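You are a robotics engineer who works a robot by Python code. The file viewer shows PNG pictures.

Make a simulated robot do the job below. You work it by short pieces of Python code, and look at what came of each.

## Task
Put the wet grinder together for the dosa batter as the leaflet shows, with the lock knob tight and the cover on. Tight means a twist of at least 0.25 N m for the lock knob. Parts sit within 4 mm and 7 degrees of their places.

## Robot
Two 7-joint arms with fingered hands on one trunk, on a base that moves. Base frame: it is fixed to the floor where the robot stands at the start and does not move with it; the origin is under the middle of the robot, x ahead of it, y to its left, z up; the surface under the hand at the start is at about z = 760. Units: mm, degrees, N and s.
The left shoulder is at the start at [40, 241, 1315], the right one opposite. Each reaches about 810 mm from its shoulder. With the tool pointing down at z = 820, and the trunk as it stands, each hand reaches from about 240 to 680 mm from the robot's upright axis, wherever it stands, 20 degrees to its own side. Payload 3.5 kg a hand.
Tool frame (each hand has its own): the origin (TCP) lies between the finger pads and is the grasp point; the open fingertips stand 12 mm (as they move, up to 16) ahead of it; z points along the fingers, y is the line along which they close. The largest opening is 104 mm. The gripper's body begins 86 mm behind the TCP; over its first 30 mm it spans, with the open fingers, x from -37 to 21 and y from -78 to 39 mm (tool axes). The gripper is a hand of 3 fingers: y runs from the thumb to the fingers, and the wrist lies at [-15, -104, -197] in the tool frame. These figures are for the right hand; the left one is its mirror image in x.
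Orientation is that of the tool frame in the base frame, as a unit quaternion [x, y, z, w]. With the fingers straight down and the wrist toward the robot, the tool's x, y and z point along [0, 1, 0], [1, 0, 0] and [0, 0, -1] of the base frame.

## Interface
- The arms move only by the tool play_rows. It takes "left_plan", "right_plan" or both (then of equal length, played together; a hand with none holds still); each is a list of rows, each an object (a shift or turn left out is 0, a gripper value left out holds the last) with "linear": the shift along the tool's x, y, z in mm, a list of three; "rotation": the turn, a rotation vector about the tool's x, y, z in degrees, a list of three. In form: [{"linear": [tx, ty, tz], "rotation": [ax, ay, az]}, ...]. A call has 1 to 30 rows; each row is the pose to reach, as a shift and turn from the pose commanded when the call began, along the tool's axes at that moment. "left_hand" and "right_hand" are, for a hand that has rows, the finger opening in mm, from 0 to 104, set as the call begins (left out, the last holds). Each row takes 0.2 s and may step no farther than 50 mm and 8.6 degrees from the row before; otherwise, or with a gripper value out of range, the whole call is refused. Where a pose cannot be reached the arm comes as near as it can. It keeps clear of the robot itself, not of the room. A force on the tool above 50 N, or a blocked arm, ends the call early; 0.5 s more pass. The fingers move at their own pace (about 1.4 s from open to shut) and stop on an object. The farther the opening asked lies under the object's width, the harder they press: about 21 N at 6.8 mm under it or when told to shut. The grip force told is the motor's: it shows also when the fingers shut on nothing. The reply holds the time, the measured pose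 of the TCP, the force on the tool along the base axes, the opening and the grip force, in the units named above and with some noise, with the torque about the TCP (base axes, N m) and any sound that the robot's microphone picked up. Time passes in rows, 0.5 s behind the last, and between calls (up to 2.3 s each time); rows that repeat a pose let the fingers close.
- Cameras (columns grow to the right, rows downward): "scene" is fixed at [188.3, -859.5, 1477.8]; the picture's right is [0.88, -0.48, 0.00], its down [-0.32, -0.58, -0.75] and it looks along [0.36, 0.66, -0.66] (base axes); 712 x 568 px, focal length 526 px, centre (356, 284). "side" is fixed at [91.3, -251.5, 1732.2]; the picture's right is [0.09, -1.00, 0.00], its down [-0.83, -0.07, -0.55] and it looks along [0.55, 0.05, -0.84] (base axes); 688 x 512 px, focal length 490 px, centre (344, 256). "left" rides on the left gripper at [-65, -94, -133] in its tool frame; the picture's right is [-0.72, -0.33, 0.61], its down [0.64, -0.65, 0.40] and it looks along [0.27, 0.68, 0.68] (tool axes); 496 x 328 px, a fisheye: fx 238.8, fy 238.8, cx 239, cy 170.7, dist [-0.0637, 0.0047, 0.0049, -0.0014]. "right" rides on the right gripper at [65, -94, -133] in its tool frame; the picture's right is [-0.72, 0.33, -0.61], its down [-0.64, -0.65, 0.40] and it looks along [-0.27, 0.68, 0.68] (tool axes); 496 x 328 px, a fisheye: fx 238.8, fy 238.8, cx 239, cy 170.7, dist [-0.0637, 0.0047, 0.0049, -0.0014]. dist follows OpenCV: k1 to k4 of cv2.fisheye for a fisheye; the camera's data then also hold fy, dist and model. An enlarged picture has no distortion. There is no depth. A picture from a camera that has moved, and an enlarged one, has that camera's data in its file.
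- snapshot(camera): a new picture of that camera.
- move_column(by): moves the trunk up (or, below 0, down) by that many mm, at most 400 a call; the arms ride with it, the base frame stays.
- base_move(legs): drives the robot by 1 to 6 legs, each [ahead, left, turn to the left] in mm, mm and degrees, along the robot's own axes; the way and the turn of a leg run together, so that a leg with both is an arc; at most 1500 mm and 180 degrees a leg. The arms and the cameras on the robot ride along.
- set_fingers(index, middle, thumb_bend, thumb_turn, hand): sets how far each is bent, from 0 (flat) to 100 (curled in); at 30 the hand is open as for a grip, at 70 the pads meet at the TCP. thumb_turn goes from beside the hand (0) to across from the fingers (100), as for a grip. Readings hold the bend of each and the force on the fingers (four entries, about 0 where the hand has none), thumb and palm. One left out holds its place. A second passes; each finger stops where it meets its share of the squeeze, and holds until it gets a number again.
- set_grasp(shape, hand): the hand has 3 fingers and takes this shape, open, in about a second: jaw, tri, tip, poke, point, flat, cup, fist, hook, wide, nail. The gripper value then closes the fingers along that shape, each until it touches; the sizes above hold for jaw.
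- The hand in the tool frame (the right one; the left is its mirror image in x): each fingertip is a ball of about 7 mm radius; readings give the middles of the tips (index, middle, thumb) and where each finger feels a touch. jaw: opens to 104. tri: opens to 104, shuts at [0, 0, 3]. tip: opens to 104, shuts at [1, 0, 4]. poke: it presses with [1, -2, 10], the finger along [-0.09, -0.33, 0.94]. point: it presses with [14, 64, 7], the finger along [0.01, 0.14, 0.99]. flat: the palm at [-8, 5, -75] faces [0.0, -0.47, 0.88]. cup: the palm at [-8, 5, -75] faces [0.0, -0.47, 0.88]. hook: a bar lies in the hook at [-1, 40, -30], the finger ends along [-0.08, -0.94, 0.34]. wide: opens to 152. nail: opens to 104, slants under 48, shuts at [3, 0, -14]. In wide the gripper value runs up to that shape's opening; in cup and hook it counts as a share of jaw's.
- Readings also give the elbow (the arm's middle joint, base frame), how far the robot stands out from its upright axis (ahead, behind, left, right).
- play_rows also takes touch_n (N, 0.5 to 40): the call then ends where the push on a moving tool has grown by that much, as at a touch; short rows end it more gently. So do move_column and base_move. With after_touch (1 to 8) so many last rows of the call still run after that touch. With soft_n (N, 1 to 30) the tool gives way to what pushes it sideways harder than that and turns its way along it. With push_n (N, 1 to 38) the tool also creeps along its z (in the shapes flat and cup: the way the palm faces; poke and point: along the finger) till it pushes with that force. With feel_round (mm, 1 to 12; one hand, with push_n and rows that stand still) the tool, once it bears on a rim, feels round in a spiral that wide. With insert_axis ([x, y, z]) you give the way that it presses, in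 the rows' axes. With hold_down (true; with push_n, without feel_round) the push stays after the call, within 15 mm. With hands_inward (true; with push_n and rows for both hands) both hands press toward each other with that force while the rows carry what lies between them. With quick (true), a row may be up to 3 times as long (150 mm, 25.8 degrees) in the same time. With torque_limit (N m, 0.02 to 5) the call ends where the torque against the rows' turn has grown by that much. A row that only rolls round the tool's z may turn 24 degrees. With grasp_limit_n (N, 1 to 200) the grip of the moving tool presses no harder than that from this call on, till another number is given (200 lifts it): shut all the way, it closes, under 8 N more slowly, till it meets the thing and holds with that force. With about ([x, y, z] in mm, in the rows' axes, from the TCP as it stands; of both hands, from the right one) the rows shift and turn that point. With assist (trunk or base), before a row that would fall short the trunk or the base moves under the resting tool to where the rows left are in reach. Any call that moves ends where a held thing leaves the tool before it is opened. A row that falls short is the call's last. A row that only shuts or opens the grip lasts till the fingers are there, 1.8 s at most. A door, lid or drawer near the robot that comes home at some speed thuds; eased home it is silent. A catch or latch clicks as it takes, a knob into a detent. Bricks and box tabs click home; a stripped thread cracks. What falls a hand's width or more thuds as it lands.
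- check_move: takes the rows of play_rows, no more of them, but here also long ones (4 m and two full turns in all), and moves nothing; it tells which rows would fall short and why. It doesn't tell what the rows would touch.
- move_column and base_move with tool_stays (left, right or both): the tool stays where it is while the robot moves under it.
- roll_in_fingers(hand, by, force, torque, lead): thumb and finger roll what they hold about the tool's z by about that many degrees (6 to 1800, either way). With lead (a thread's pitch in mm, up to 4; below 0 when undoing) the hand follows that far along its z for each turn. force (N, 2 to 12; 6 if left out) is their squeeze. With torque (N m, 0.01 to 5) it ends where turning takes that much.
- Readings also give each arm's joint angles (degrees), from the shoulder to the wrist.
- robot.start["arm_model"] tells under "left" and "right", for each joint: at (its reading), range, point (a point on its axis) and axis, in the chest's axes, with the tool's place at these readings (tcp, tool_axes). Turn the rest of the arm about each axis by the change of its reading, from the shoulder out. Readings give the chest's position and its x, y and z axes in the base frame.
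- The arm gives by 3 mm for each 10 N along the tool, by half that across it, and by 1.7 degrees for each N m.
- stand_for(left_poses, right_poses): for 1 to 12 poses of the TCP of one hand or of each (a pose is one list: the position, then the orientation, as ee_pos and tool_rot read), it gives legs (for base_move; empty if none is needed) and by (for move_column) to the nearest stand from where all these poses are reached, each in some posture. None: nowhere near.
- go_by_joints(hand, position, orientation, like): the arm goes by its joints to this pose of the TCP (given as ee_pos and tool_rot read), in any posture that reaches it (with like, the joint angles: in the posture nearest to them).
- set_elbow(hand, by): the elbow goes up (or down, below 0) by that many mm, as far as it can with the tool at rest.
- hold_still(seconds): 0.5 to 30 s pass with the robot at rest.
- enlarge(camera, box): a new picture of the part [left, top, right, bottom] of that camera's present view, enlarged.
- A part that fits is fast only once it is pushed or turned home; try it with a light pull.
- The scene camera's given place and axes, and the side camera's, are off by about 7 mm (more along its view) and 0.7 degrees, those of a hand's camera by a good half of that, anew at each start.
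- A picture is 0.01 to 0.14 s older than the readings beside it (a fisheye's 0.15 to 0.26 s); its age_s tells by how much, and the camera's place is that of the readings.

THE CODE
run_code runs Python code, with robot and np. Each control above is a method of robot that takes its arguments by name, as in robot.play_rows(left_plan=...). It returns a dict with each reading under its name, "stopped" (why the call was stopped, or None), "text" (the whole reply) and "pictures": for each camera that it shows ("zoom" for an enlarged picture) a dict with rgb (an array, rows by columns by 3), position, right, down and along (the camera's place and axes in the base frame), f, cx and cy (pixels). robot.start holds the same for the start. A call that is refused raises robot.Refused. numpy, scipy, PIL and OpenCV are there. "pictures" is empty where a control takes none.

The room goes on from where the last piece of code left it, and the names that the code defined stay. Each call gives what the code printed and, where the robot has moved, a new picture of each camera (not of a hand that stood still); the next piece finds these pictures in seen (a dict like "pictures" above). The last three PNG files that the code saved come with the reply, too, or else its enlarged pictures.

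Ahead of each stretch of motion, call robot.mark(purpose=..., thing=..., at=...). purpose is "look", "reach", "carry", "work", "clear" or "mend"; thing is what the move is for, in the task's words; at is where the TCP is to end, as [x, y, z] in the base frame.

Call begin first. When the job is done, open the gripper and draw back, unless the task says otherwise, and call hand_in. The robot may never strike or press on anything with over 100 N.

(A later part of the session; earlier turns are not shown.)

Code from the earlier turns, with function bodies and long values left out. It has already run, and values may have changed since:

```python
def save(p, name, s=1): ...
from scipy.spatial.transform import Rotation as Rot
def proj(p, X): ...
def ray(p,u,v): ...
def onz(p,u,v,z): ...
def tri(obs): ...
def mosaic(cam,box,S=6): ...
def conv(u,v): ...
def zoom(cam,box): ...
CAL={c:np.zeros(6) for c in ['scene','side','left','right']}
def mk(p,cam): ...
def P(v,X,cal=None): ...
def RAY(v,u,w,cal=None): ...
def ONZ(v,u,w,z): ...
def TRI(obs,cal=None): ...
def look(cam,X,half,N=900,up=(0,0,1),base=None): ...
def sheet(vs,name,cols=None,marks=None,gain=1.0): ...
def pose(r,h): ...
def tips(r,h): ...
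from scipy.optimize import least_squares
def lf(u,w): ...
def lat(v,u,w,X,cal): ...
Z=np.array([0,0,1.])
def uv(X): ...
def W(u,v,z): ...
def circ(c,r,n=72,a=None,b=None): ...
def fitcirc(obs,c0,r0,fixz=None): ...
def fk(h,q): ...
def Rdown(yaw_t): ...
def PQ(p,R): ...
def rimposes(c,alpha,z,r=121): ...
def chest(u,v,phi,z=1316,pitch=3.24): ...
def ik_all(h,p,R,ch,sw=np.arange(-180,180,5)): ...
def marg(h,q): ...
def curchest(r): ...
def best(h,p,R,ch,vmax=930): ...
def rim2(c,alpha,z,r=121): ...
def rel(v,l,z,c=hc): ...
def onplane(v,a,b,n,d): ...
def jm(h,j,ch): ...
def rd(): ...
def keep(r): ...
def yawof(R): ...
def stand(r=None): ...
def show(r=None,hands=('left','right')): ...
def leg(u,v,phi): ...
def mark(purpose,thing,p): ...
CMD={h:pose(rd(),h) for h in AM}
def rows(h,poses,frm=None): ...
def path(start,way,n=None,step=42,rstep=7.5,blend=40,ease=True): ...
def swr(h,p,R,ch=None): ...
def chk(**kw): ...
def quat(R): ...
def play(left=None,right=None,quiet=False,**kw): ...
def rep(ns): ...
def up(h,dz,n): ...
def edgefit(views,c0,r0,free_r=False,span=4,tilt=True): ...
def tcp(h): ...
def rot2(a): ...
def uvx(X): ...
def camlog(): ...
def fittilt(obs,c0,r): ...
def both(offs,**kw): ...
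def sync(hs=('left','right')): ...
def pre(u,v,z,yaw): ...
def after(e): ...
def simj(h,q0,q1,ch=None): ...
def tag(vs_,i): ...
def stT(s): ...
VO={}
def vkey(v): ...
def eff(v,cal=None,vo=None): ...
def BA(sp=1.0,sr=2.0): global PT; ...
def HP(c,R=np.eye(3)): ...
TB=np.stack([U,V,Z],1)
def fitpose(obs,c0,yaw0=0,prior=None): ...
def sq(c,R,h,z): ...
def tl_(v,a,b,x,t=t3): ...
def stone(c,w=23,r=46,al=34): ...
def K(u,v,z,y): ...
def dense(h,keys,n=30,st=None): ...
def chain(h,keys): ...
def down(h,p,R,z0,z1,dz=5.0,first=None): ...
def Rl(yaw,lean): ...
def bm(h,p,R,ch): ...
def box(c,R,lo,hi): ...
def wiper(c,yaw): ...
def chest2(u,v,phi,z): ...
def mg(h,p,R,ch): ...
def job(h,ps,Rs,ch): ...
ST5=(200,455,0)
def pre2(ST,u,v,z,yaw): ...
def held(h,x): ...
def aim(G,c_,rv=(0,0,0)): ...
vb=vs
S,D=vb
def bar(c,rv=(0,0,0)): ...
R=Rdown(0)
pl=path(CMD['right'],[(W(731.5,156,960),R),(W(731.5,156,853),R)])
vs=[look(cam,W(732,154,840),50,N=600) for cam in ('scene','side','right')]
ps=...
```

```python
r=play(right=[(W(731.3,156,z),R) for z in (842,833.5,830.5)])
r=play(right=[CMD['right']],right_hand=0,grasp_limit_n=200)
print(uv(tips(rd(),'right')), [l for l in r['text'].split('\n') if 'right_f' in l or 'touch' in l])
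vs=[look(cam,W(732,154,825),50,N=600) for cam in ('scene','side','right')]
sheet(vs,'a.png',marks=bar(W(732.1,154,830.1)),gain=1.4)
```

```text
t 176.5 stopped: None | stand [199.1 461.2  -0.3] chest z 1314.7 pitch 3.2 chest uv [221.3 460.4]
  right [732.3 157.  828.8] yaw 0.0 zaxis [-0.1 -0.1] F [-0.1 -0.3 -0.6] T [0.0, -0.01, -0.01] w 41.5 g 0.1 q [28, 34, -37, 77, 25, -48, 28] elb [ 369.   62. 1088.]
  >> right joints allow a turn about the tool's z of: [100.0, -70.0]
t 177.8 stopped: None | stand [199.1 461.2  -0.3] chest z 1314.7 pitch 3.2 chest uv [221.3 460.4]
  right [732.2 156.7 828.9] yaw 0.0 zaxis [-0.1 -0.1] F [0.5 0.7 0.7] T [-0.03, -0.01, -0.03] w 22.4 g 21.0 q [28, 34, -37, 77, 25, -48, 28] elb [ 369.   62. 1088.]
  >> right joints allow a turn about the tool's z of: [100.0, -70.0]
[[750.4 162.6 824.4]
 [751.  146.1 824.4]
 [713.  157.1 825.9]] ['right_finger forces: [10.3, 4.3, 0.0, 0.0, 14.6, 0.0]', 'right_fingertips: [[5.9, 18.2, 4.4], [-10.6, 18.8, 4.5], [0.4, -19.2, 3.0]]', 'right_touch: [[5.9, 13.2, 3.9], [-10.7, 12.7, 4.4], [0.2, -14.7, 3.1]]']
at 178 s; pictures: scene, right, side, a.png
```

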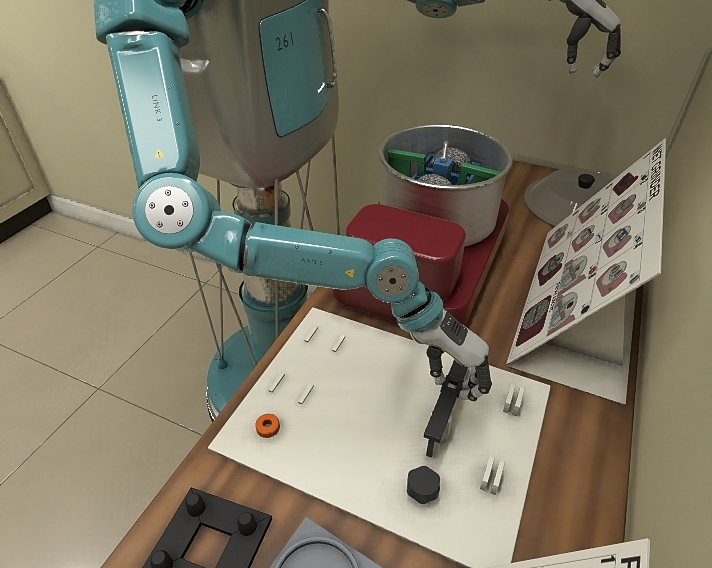

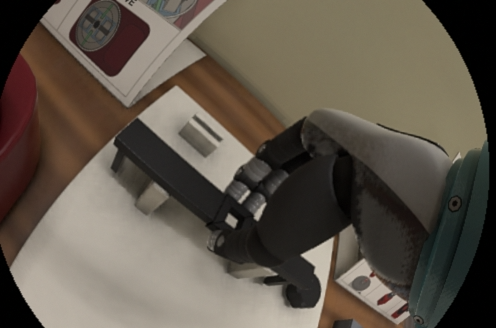

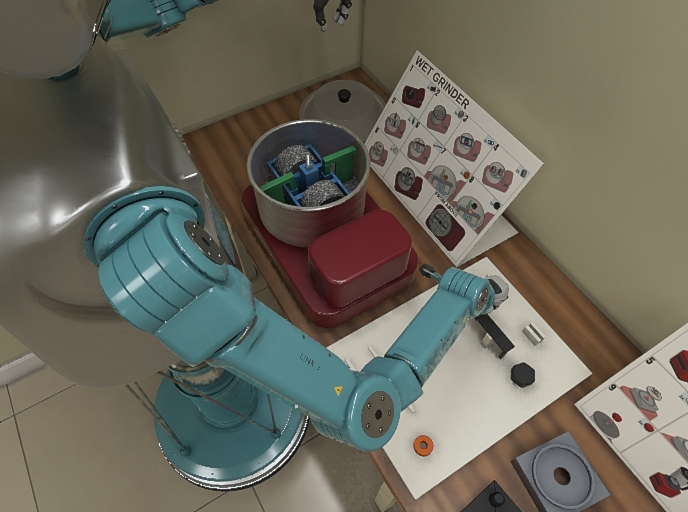

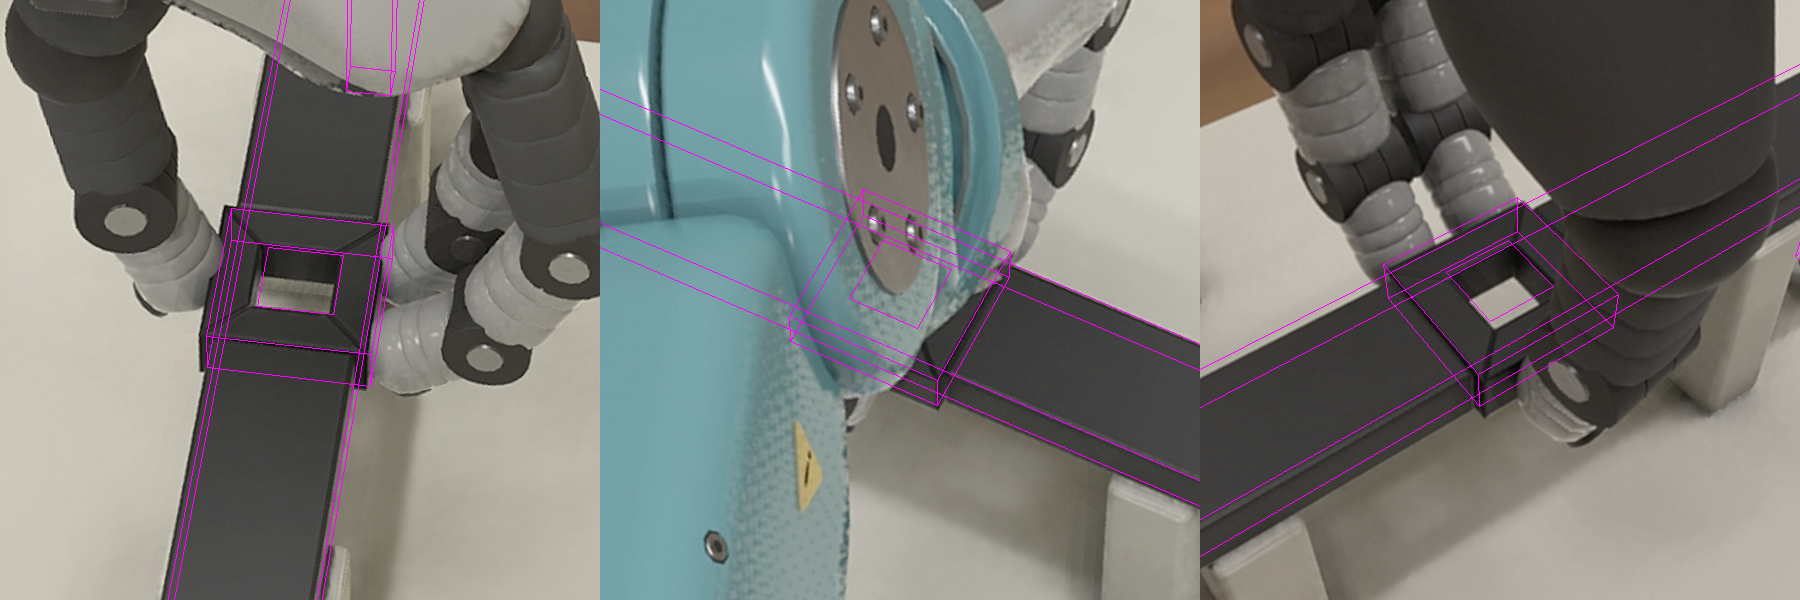

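```python
mark('carry','bar',W(572,567.5,970))
st=(W(731.3,156,838),R)
way=[(W(729,160,930),R),(W(660,330,1085),R),(W(571.5,567.2,1090),R),(W(571.5,567.2,1023),R)]
pl=[st]+path(st,way,blend=45,step=38)
print([uv(a).round().tolist() for a,b in pl]); chk(right=pl)
```

```text
[[731.0, 156.0, 838.0], [731.0, 157.0, 859.0], [730.0, 159.0, 896.0], [725.0, 170.0, 932.0], [716.0, 193.0, 960.0], [705.0, 220.0, 984.0], [694.0, 246.0, 1009.0], [683.0, 273.0, 1033.0], [672.0, 300.0, 1057.0], [661.0, 329.0, 1076.0], [648.0, 363.0, 1085.0], [634.0, 399.0, 1086.0], [621.0, 434.0, 1087.0], [608.0, 469.0, 1088.0], [595.0, 504.0, 1089.0], [582.0, 540.0, 1088.0], [572.0, 565.0, 1064.0], [572.0, 567.0, 1036.0], [572.0, 567.0, 1023.0]]
every row is in reach
at 178 s; pictures: scene, side
```

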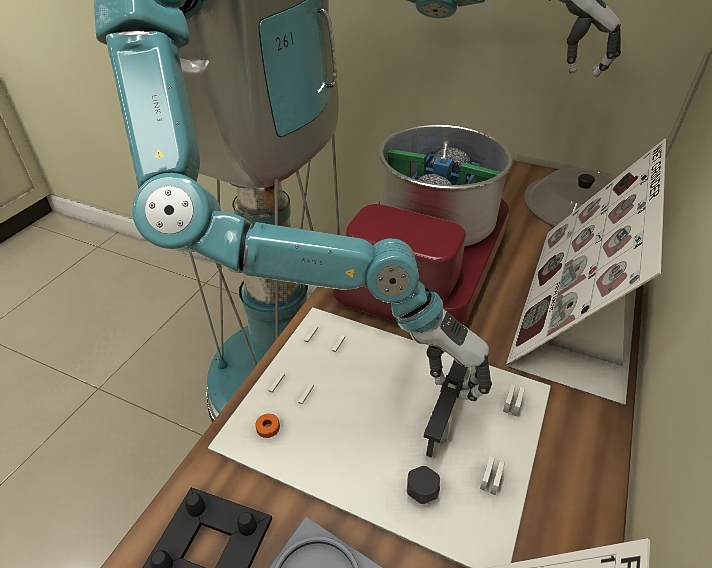

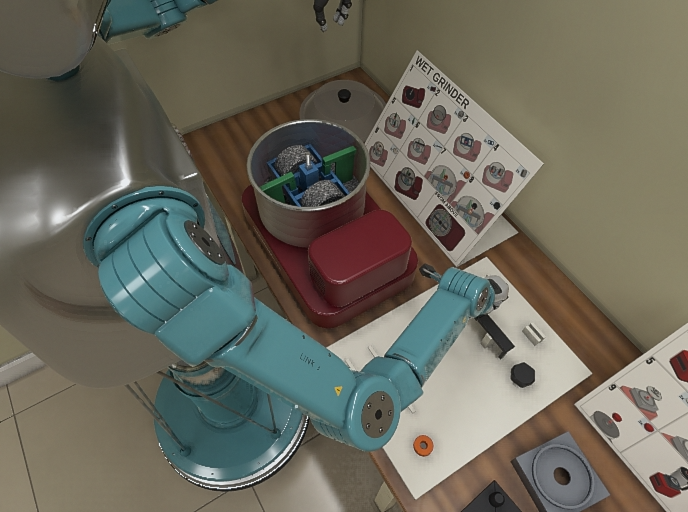

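```python
way[-1]=(W(571.5,567.2,1025),R)
pl=[st]+path(st,way,blend=45,step=38)
r=play(right=pl)
print([l for l in r['text'].split('\n') if 'right_f' in l or 'touch' in l])
vs=[look(cam,W(572,565,1000),115,N=900) for cam in ('scene','side','right')]
sheet(vs[:2],'a.png',marks=bar(W(572.1,565.1,1025)),gain=1.5); sheet(vs[2:],'b.png',marks=bar(W(572.1,565.1,1025)),gain=1.5)
```

```text
t 182.1 stopped: None | stand [199.1 461.2  -0.3] chest z 1315.2 pitch 3.2 chest uv [221.5 460.4]
  right [ 571.7  566.5 1024. ] yaw 0.0 zaxis [-0.1 -0.1] F [-0.5 -0.2 -1.3] T [0.02, -0.03, 0.0] w 20.5 g 21.0 q [71, -6, -90, 101, 32, -104, 99] elb [ 514.  272. 1203.]
  >> right joints allow a turn about the tool's z of: [50.0, -180.0]
['right_finger forces: [13.7, 5.9, 0.0, 0.1, 19.7, 0.1]', 'right_fingertips: [[5.6, 16.6, 4.4], [-11.3, 18.1, 3.6], [1.4, -19.3, 2.8]]', 'right_touch: [[6.8, 13.1, 4.4], [-11.5, 12.9, 3.7], [0.0, -15.0, 3.3]]']
at 182 s; pictures: scene, right, side, a.png, b.png
```

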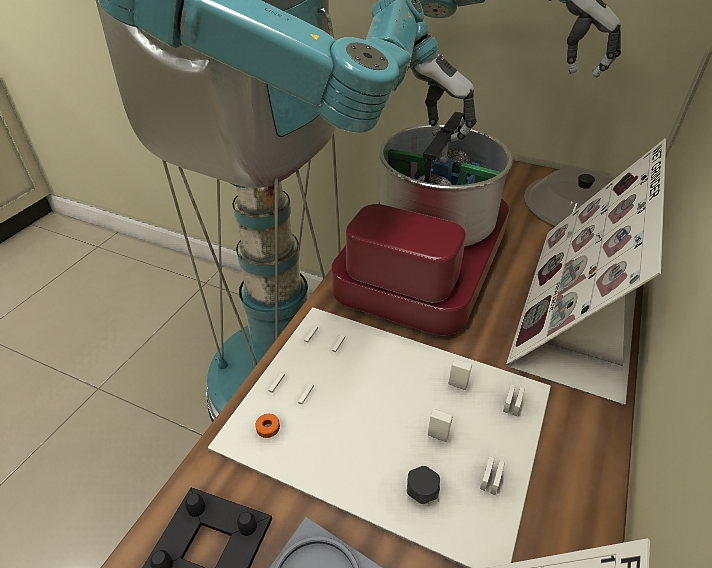

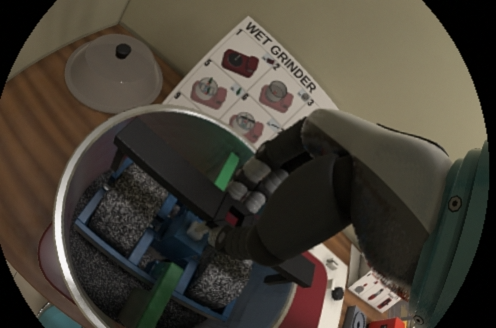

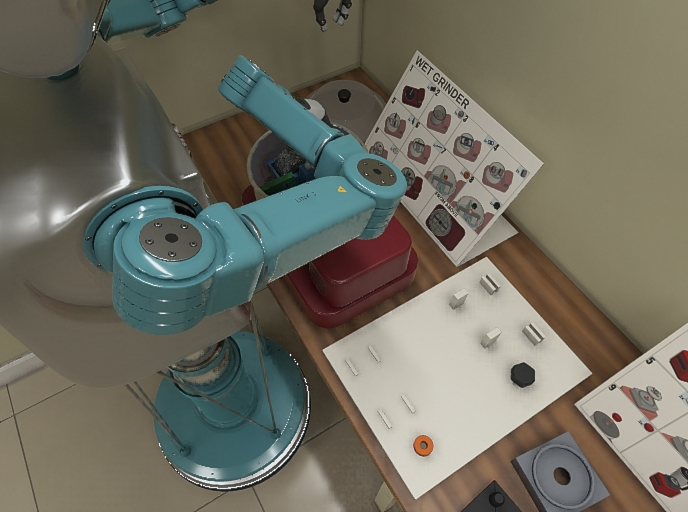

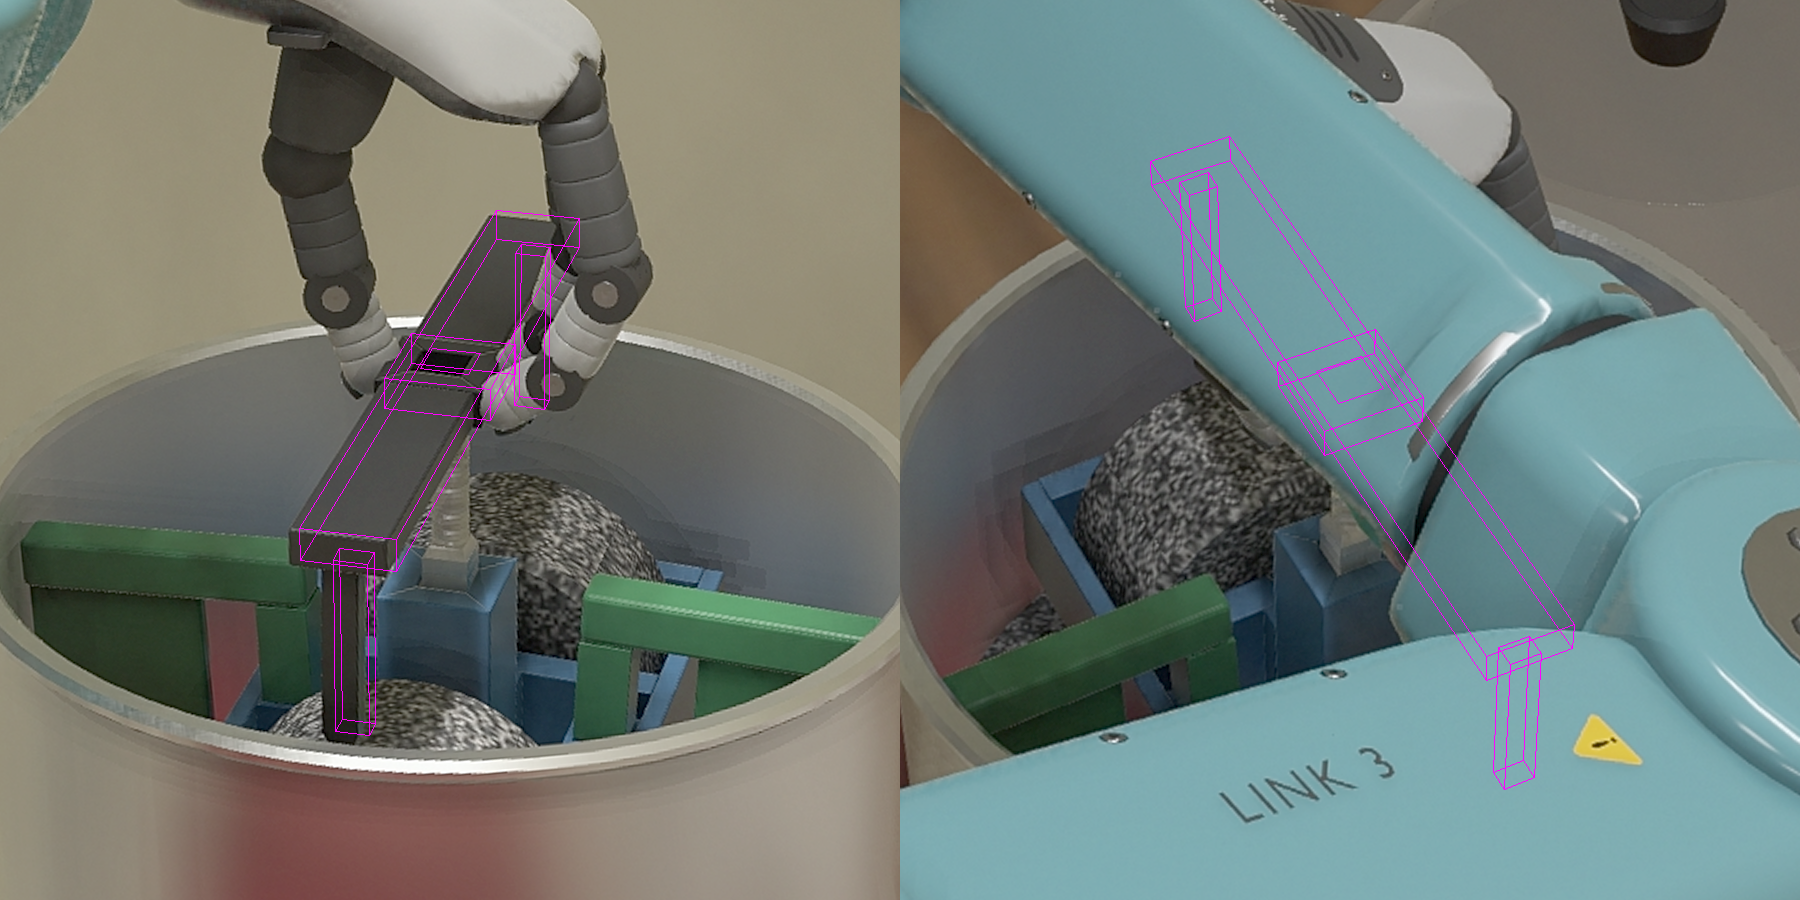

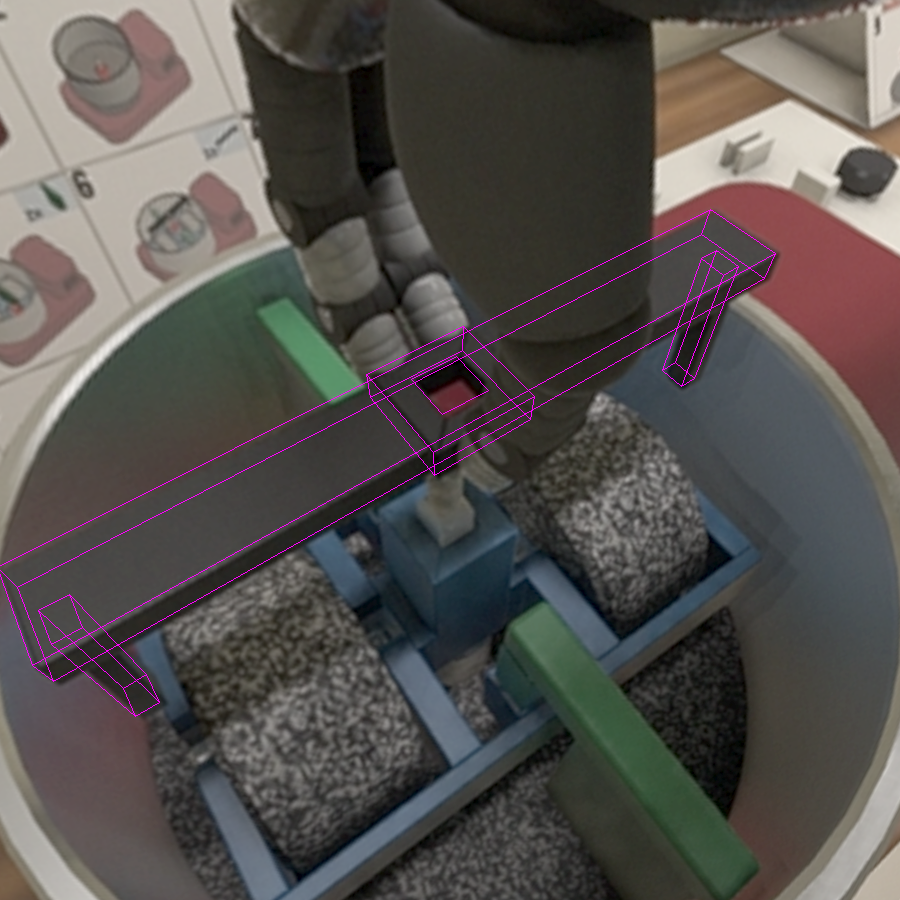

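```python
vr=[look('right',W(572,565,1003),40,N=900),look('right',W(572,655,995),40,N=900),look('right',W(572,475,995),40,N=900),look('right',W(572,657,922),30,N=900)]
for v in vr: print(uv(eff(v)[0]))
sheet(vr,'b.png',cols=2,gain=2.0)
vsn=[look('scene',W(572,565,1003),40,N=900),look('scene',W(572,470,995),40,N=900)]
sheet(vsn,'a.png',gain=1.8)
```

```text
[ 480.9  628.7 1151.4]
[ 480.9  628.7 1151.4]
[ 480.9  628.7 1151.4]
[ 480.9  628.7 1151.4]
at 182 s; pictures: b.png, a.png
```

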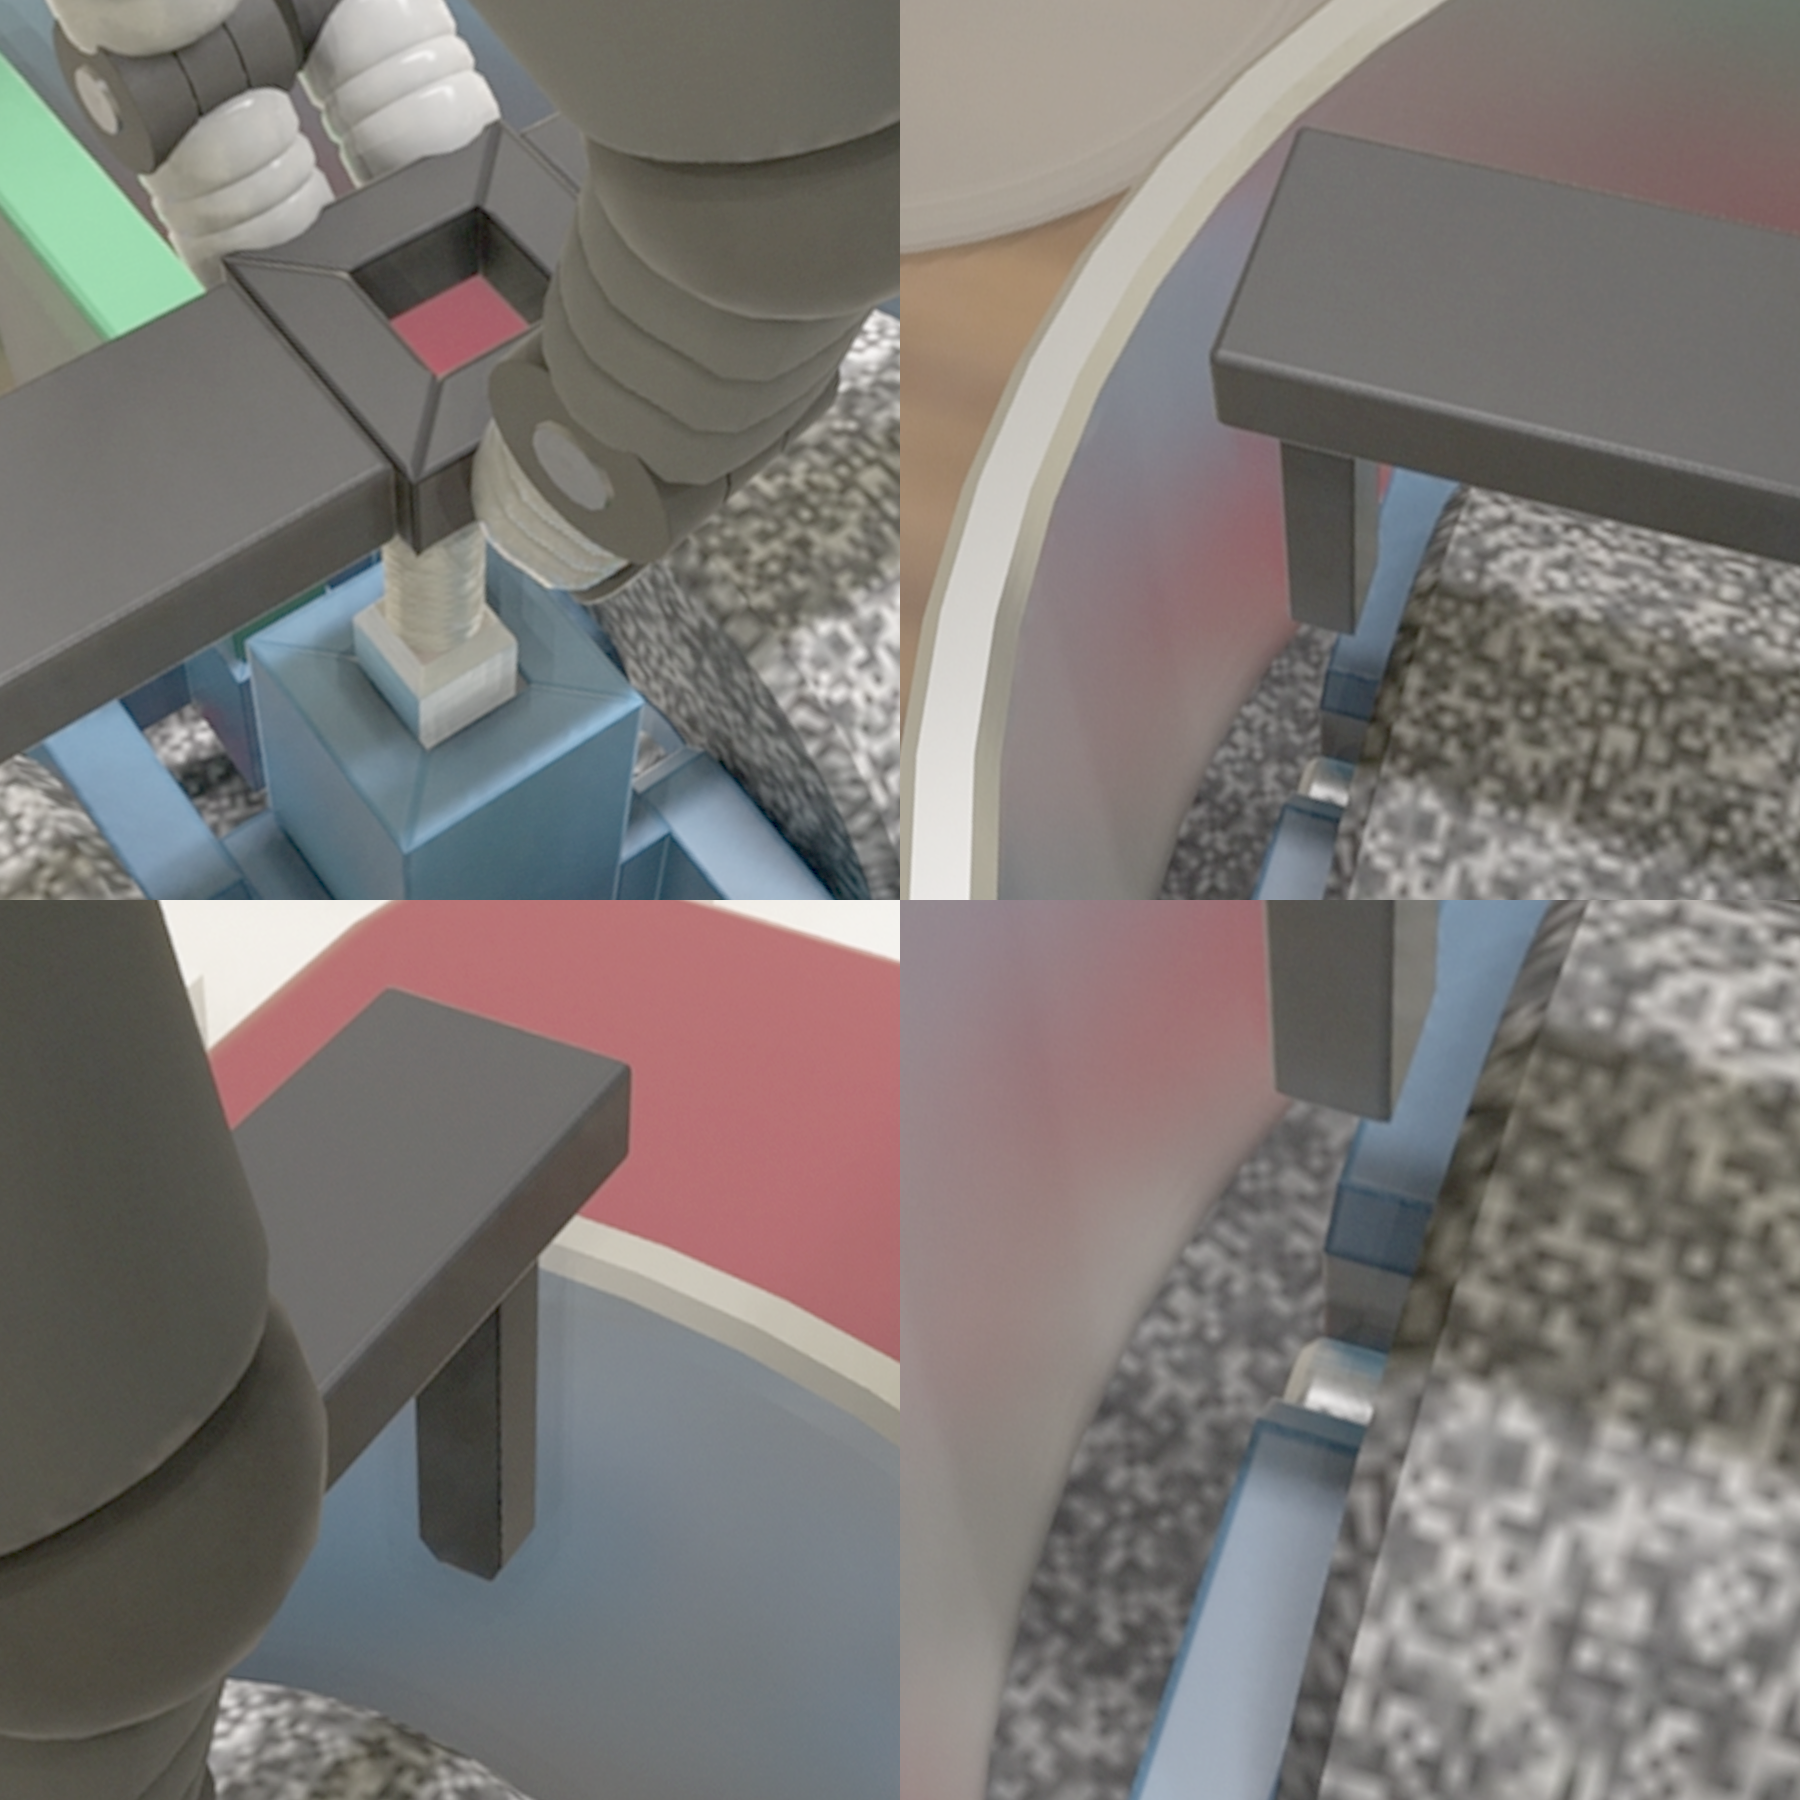

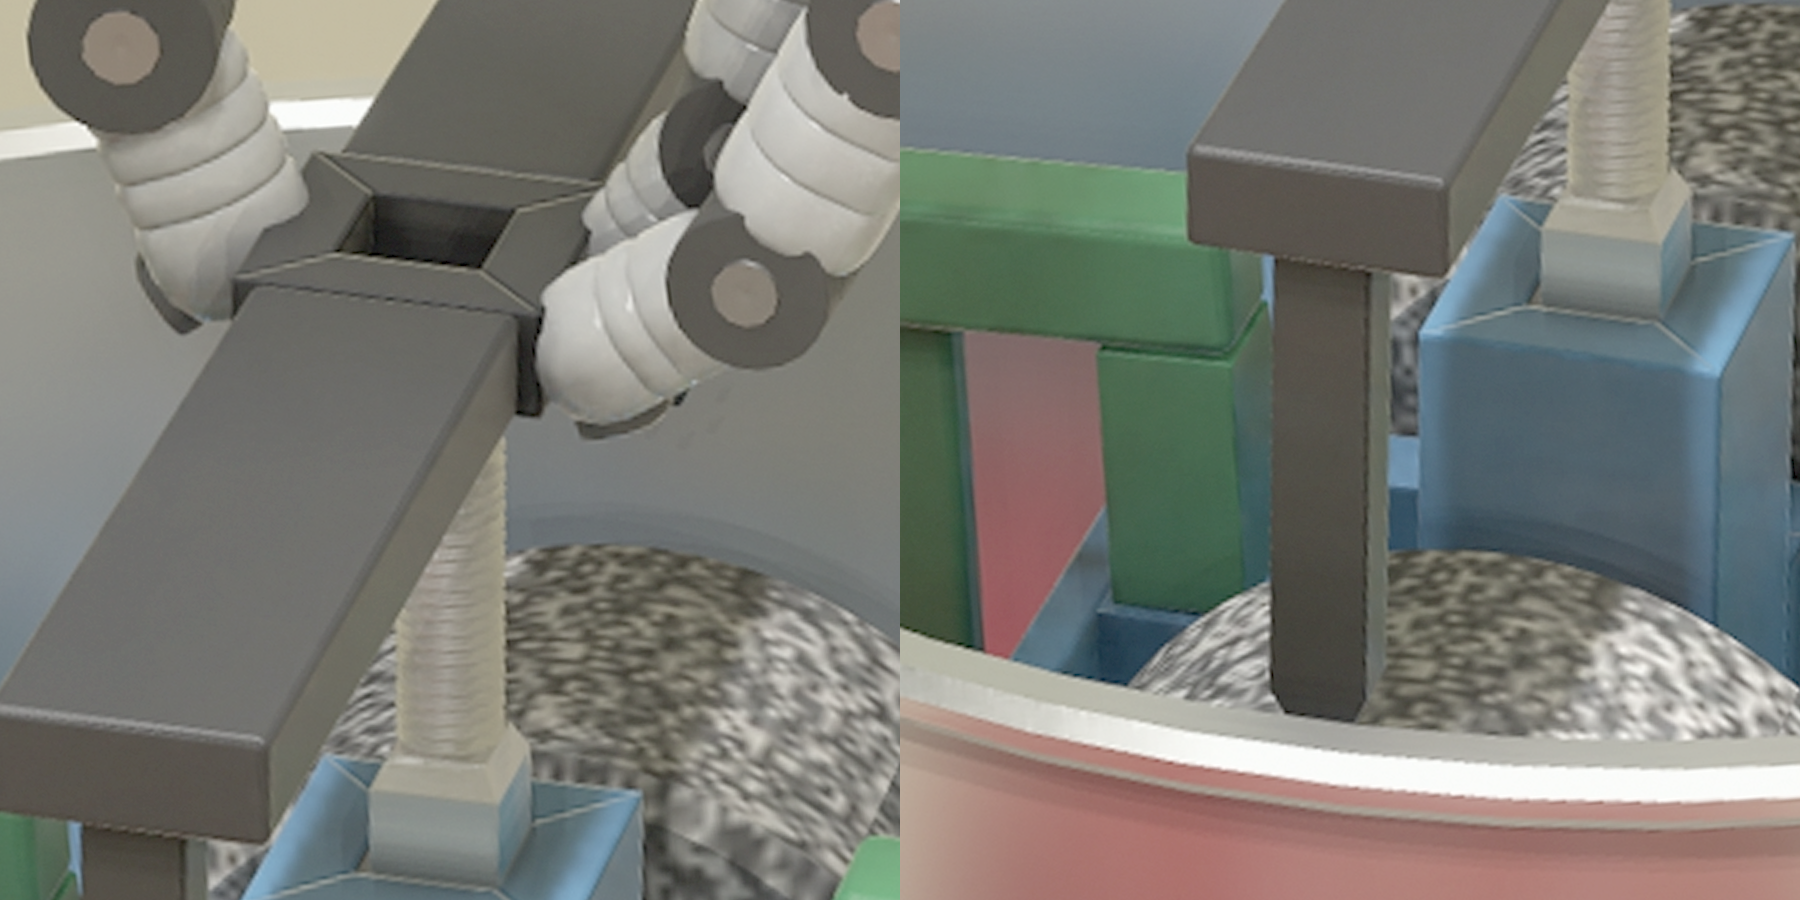

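```python
A,B,C,_=vr; S0,S1=vsn
lm=[((A,421,699),None,(-1,1,'s')),((A,353,621),(S0,530,745),(1,1,'s')),((A,517,642),(S0,370,789),(-1,-1,'s')),((A,405,851),(S0,328,757),(-1,1,'h')),((A,250,639),(S0,642,792),(1,1,'h')),((A,645,702),(S1,521,333),(-1,-1,'h'))]
for a,b,k in lm:
    if b: X,e=TRI([a,b]); print(k,uv(X),e.round(1))
    print('   onz',uv(ONZ(*a,971.3 if k[2]=='s' else 963)))
print('scene sq',uv(ONZ(S0,370,789,971.3)),uv(ONZ(S0,500,804,971.3)))
ob=[(A,415,481,(-13.7,13.7,0)),(A,224,259,(13.7,13.7,0)),(A,501,119,(13.7,-13.7,0)),(A,417,553,(-13.7,13.7,-8.5)),(A,437,378,(-6.3,6.3,0)),(A,351,273,(6.3,6.3,0)),(A,481,205,(6.3,-6.3,0)),
(B,311,355,(-11.65,97.4,0)),(B,400,125,(11.65,97.4,0)),(B,318,420,(-11.65,97.4,-8.5)),(B,391,621,(-4.2,95.4,-53)),(B,456,634,(-4.2,89.4,-53)),
(C,390,87,(11.65,-97.4,0)),(C,631,166,(-11.65,-97.4,0)),(C,630,256,(-11.65,-97.4,-8.5)),(C,499,668,(-4.2,-89.4,-53)),(C,419,637,(4.2,-89.4,-53)),(C,535,627,(-4.2,-95.4,-53)),
(S0,318,152,(-13.7,13.7,0)),(S0,603,183,(13.7,13.7,0)),(S0,236,277,(-13.7,-13.7,0)),(S0,541,314,(13.7,-13.7,0)),(S0,333,253,(-6.3,-6.3,0)),(S0,481,269,(6.3,-6.3,0)),(S0,517,210,(6.3,6.3,0)),(S0,372,194,(-6.3,6.3,0)),
(S1,287,149,(-11.65,-97.4,0)),(S1,548,183,(11.65,-97.4,0)),(S1,547,277,(11.65,-97.4,-8.5)),(S1,370,690,(-4.2,-95.4,-53)),(S1,467,701,(4.2,-95.4,-53))]
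x=fitpose(ob,(572,565,1025))
xr=fitpose([o for o in ob if o[0]['cam']=='right'],(572,565,1025))
# slot at +v end
for q in [(441,284),(532,306),(354,519),(465,543)]: print('slot',uv(ONZ(vr[3],*q,922.6)))
```

```text
onz [567.9 571.4 971.3]
(1, 1, 's') [578.5 571.7 971.2] [0.8 0.8]
   onz [579.3 571.9 971.3]
(-1, -1, 's') [566.8 559.5 971.4] [0.9 0.9]
   onz [567.7 559.7 971.3]
(-1, 1, 'h') [557.6 579.6 963.2] [0.9 0.9]
   onz [558.6 579.8 963. ]
(1, 1, 'h') [587.1 579.4 963.6] [0.7 0.7]
   onz [588.2 579.5 963. ]
(-1, -1, 'h') [557.4 549.9 963.4] [0.8 0.8]
   onz [558.3 550.  963. ]
scene sq [566.1 558.9 971.3] [578.1 559.  971.3]
pose [570.58, 564.31, 1024.82] rot [0.26, 0.79, 0.03] res [0.7 0.8 0.9 0.6 0.8 0.9 1.  0.4 0.4 0.2 1.1 1.4 1.  0.9 0.4 0.9 1.2 0.5 0.5 1.5 0.5 0.5 1.1 0.3 0.3 0.8 1.  0.7 0.5 1.7 1.2]
pose [571.19, 564.48, 1024.79] rot [0.13, 1.19, 0.12] res [0.2 0.4 0.6 0.5 0.4 0.4 0.7 0.2 0.3 0.1 1.1 1.5 0.8 0.4 0.4 0.9 1.1 0.6]
slot [583.2 661.1 922.6]
slot [583.5 654.8 922.6]
slot [565.2 661.5 922.6]
slot [565.7 654.  922.6]
at 182 s; pictures: none, as the robot has not moved
```

```python
def camfix(lms):
    """lms: (view,u,v,uvz) of one hand-camera pose; stores a translation that matches them"""
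    k=vkey(lms[0][0]); VO[k]=np.zeros(6)
    def res(t):
        VO[k]=np.r_[0,0,0,t]; return np.concatenate([lat(v,a,b,W(*X),CAL) for v,a,b,X in lms]+[t*0.15])
    o=least_squares(res,np.zeros(3)); VO[k]=np.r_[0,0,0,o.x]; print('cam offset',uv(o.x),'res',np.abs(o.fun[:-3]).max().round(2))
camfix([(A,421,699,(566.1,571,971.3)),(A,353,621,(578.1,571,971.3)),(A,517,642,(566.1,559,971.3)),(A,405,851,(557.1,579.5,963.2)),(A,250,639,(586.6,579.5,963.2)),(A,645,702,(557.1,550,963.2))])
x=fitpose(ob,(572,565,1025))
xr=fitpose([o for o in ob if o[0]['cam']=='right'],(572,565,1025))
for q in [(441,284),(532,306),(354,519),(465,543)]: print('slot',uv(ONZ(vr[3],*q,922.6)))
print(uv(CMD['right'][0]))
```

```text
cam offset [-1.3 -0.5 -0.3] res 0.44
pose [569.89, 564.01, 1024.57] rot [0.13, 0.94, 0.13] res [0.1 0.3 0.6 0.5 0.4 0.3 0.6 0.1 0.2 0.1 1.2 1.5 0.7 0.4 0.4 0.9 1.1 0.8 0.5 0.8 0.3 0.3 0.3 0.4 0.6 0.1 0.5 0.6 0.2 1.3 1.1]
pose [569.92, 563.97, 1024.45] rot [0.13, 1.19, 0.12] res [0.2 0.4 0.6 0.5 0.4 0.4 0.7 0.2 0.3 0.1 1.1 1.5 0.8 0.4 0.4 0.9 1.1 0.6]
slot [581.8 660.6 922.6]
slot [582.1 654.2 922.6]
slot [563.8 661.  922.6]
slot [564.3 653.5 922.6]
[ 571.5  567.2 1025. ]
at 182 s; pictures: none, as the robot has not moved
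```

```python
G=held('right',x)
pxy,R0=aim(G,(572.0,565.0,1021))
print(uv(pxy))
zs=aim(G,(572.0,565.0,971.7))[0][2]; print(zs)
mark('carry','bar',pxy*[1,1,0]+zs*Z)
pl=[(pxy,R0)]+down('right',pxy,R0,pxy[2],zs-2.5,5)
r=play(right=pl,touch_n=4)
if r['stopped']: CMD['right']=(pxy*[1,1,0]+tcp('right')[2]*Z,R0)
print([l for l in r['text'].split('\n') if 'right_f' in l or 'touch' in l])
vs=[look('scene',W(572,565,975),40,N=900),look('right',W(572,565,970),40,N=900),look('right',W(572,655,935),40,N=900),look('right',W(572,475,945),40,N=900)]
sheet(vs,'a.png',cols=2,marks=bar(W(572.1,565.0,971.7)),gain=1.8)
```

```text
[ 573.6  568.2 1021.4]
972.1459099985536
t 185.3 stopped: stopped in row 12 (right hand): the force on the tool changed by as much as was asked; the commanded pose now lies on the row's line, as far along as the tool got | stand [199.1 461.2  -0.3] chest z 1316.8 pitch 3.2 chest uv [220.7 460.5]
  right [572.7 567.3 972.4] yaw 0.0 zaxis [ 1.  -0.2] F [ 0.5 -0.8  1.9] T [-0.01, 0.05, 0.01] w 20.6 g 20.7 q [64, -5, -94, 97, 24, -100, 98] elb [ 500.  273. 1170.]
  >> right joints allow a turn about the tool's z of: [50.0, -170.0] | stopped in row 12 (right hand): the force on the tool changed by as much as was asked; the commanded pose now lies on the row's line, as far along as the tool got
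['right_finger forces: [14.3, 6.3, 0.0, 0.0, 20.4, 0.0]', 'right_fingertips: [[5.6, 16.6, 4.4], [-11.3, 18.1, 3.6], [-0.2, -18.5, 3.6]]', 'right_touch: [[5.7, 13.1, 4.6], [-10.8, 12.9, 3.9], [-0.1, -15.0, 2.9]]']
at 185 s; pictures: scene, right, side, a.png
```

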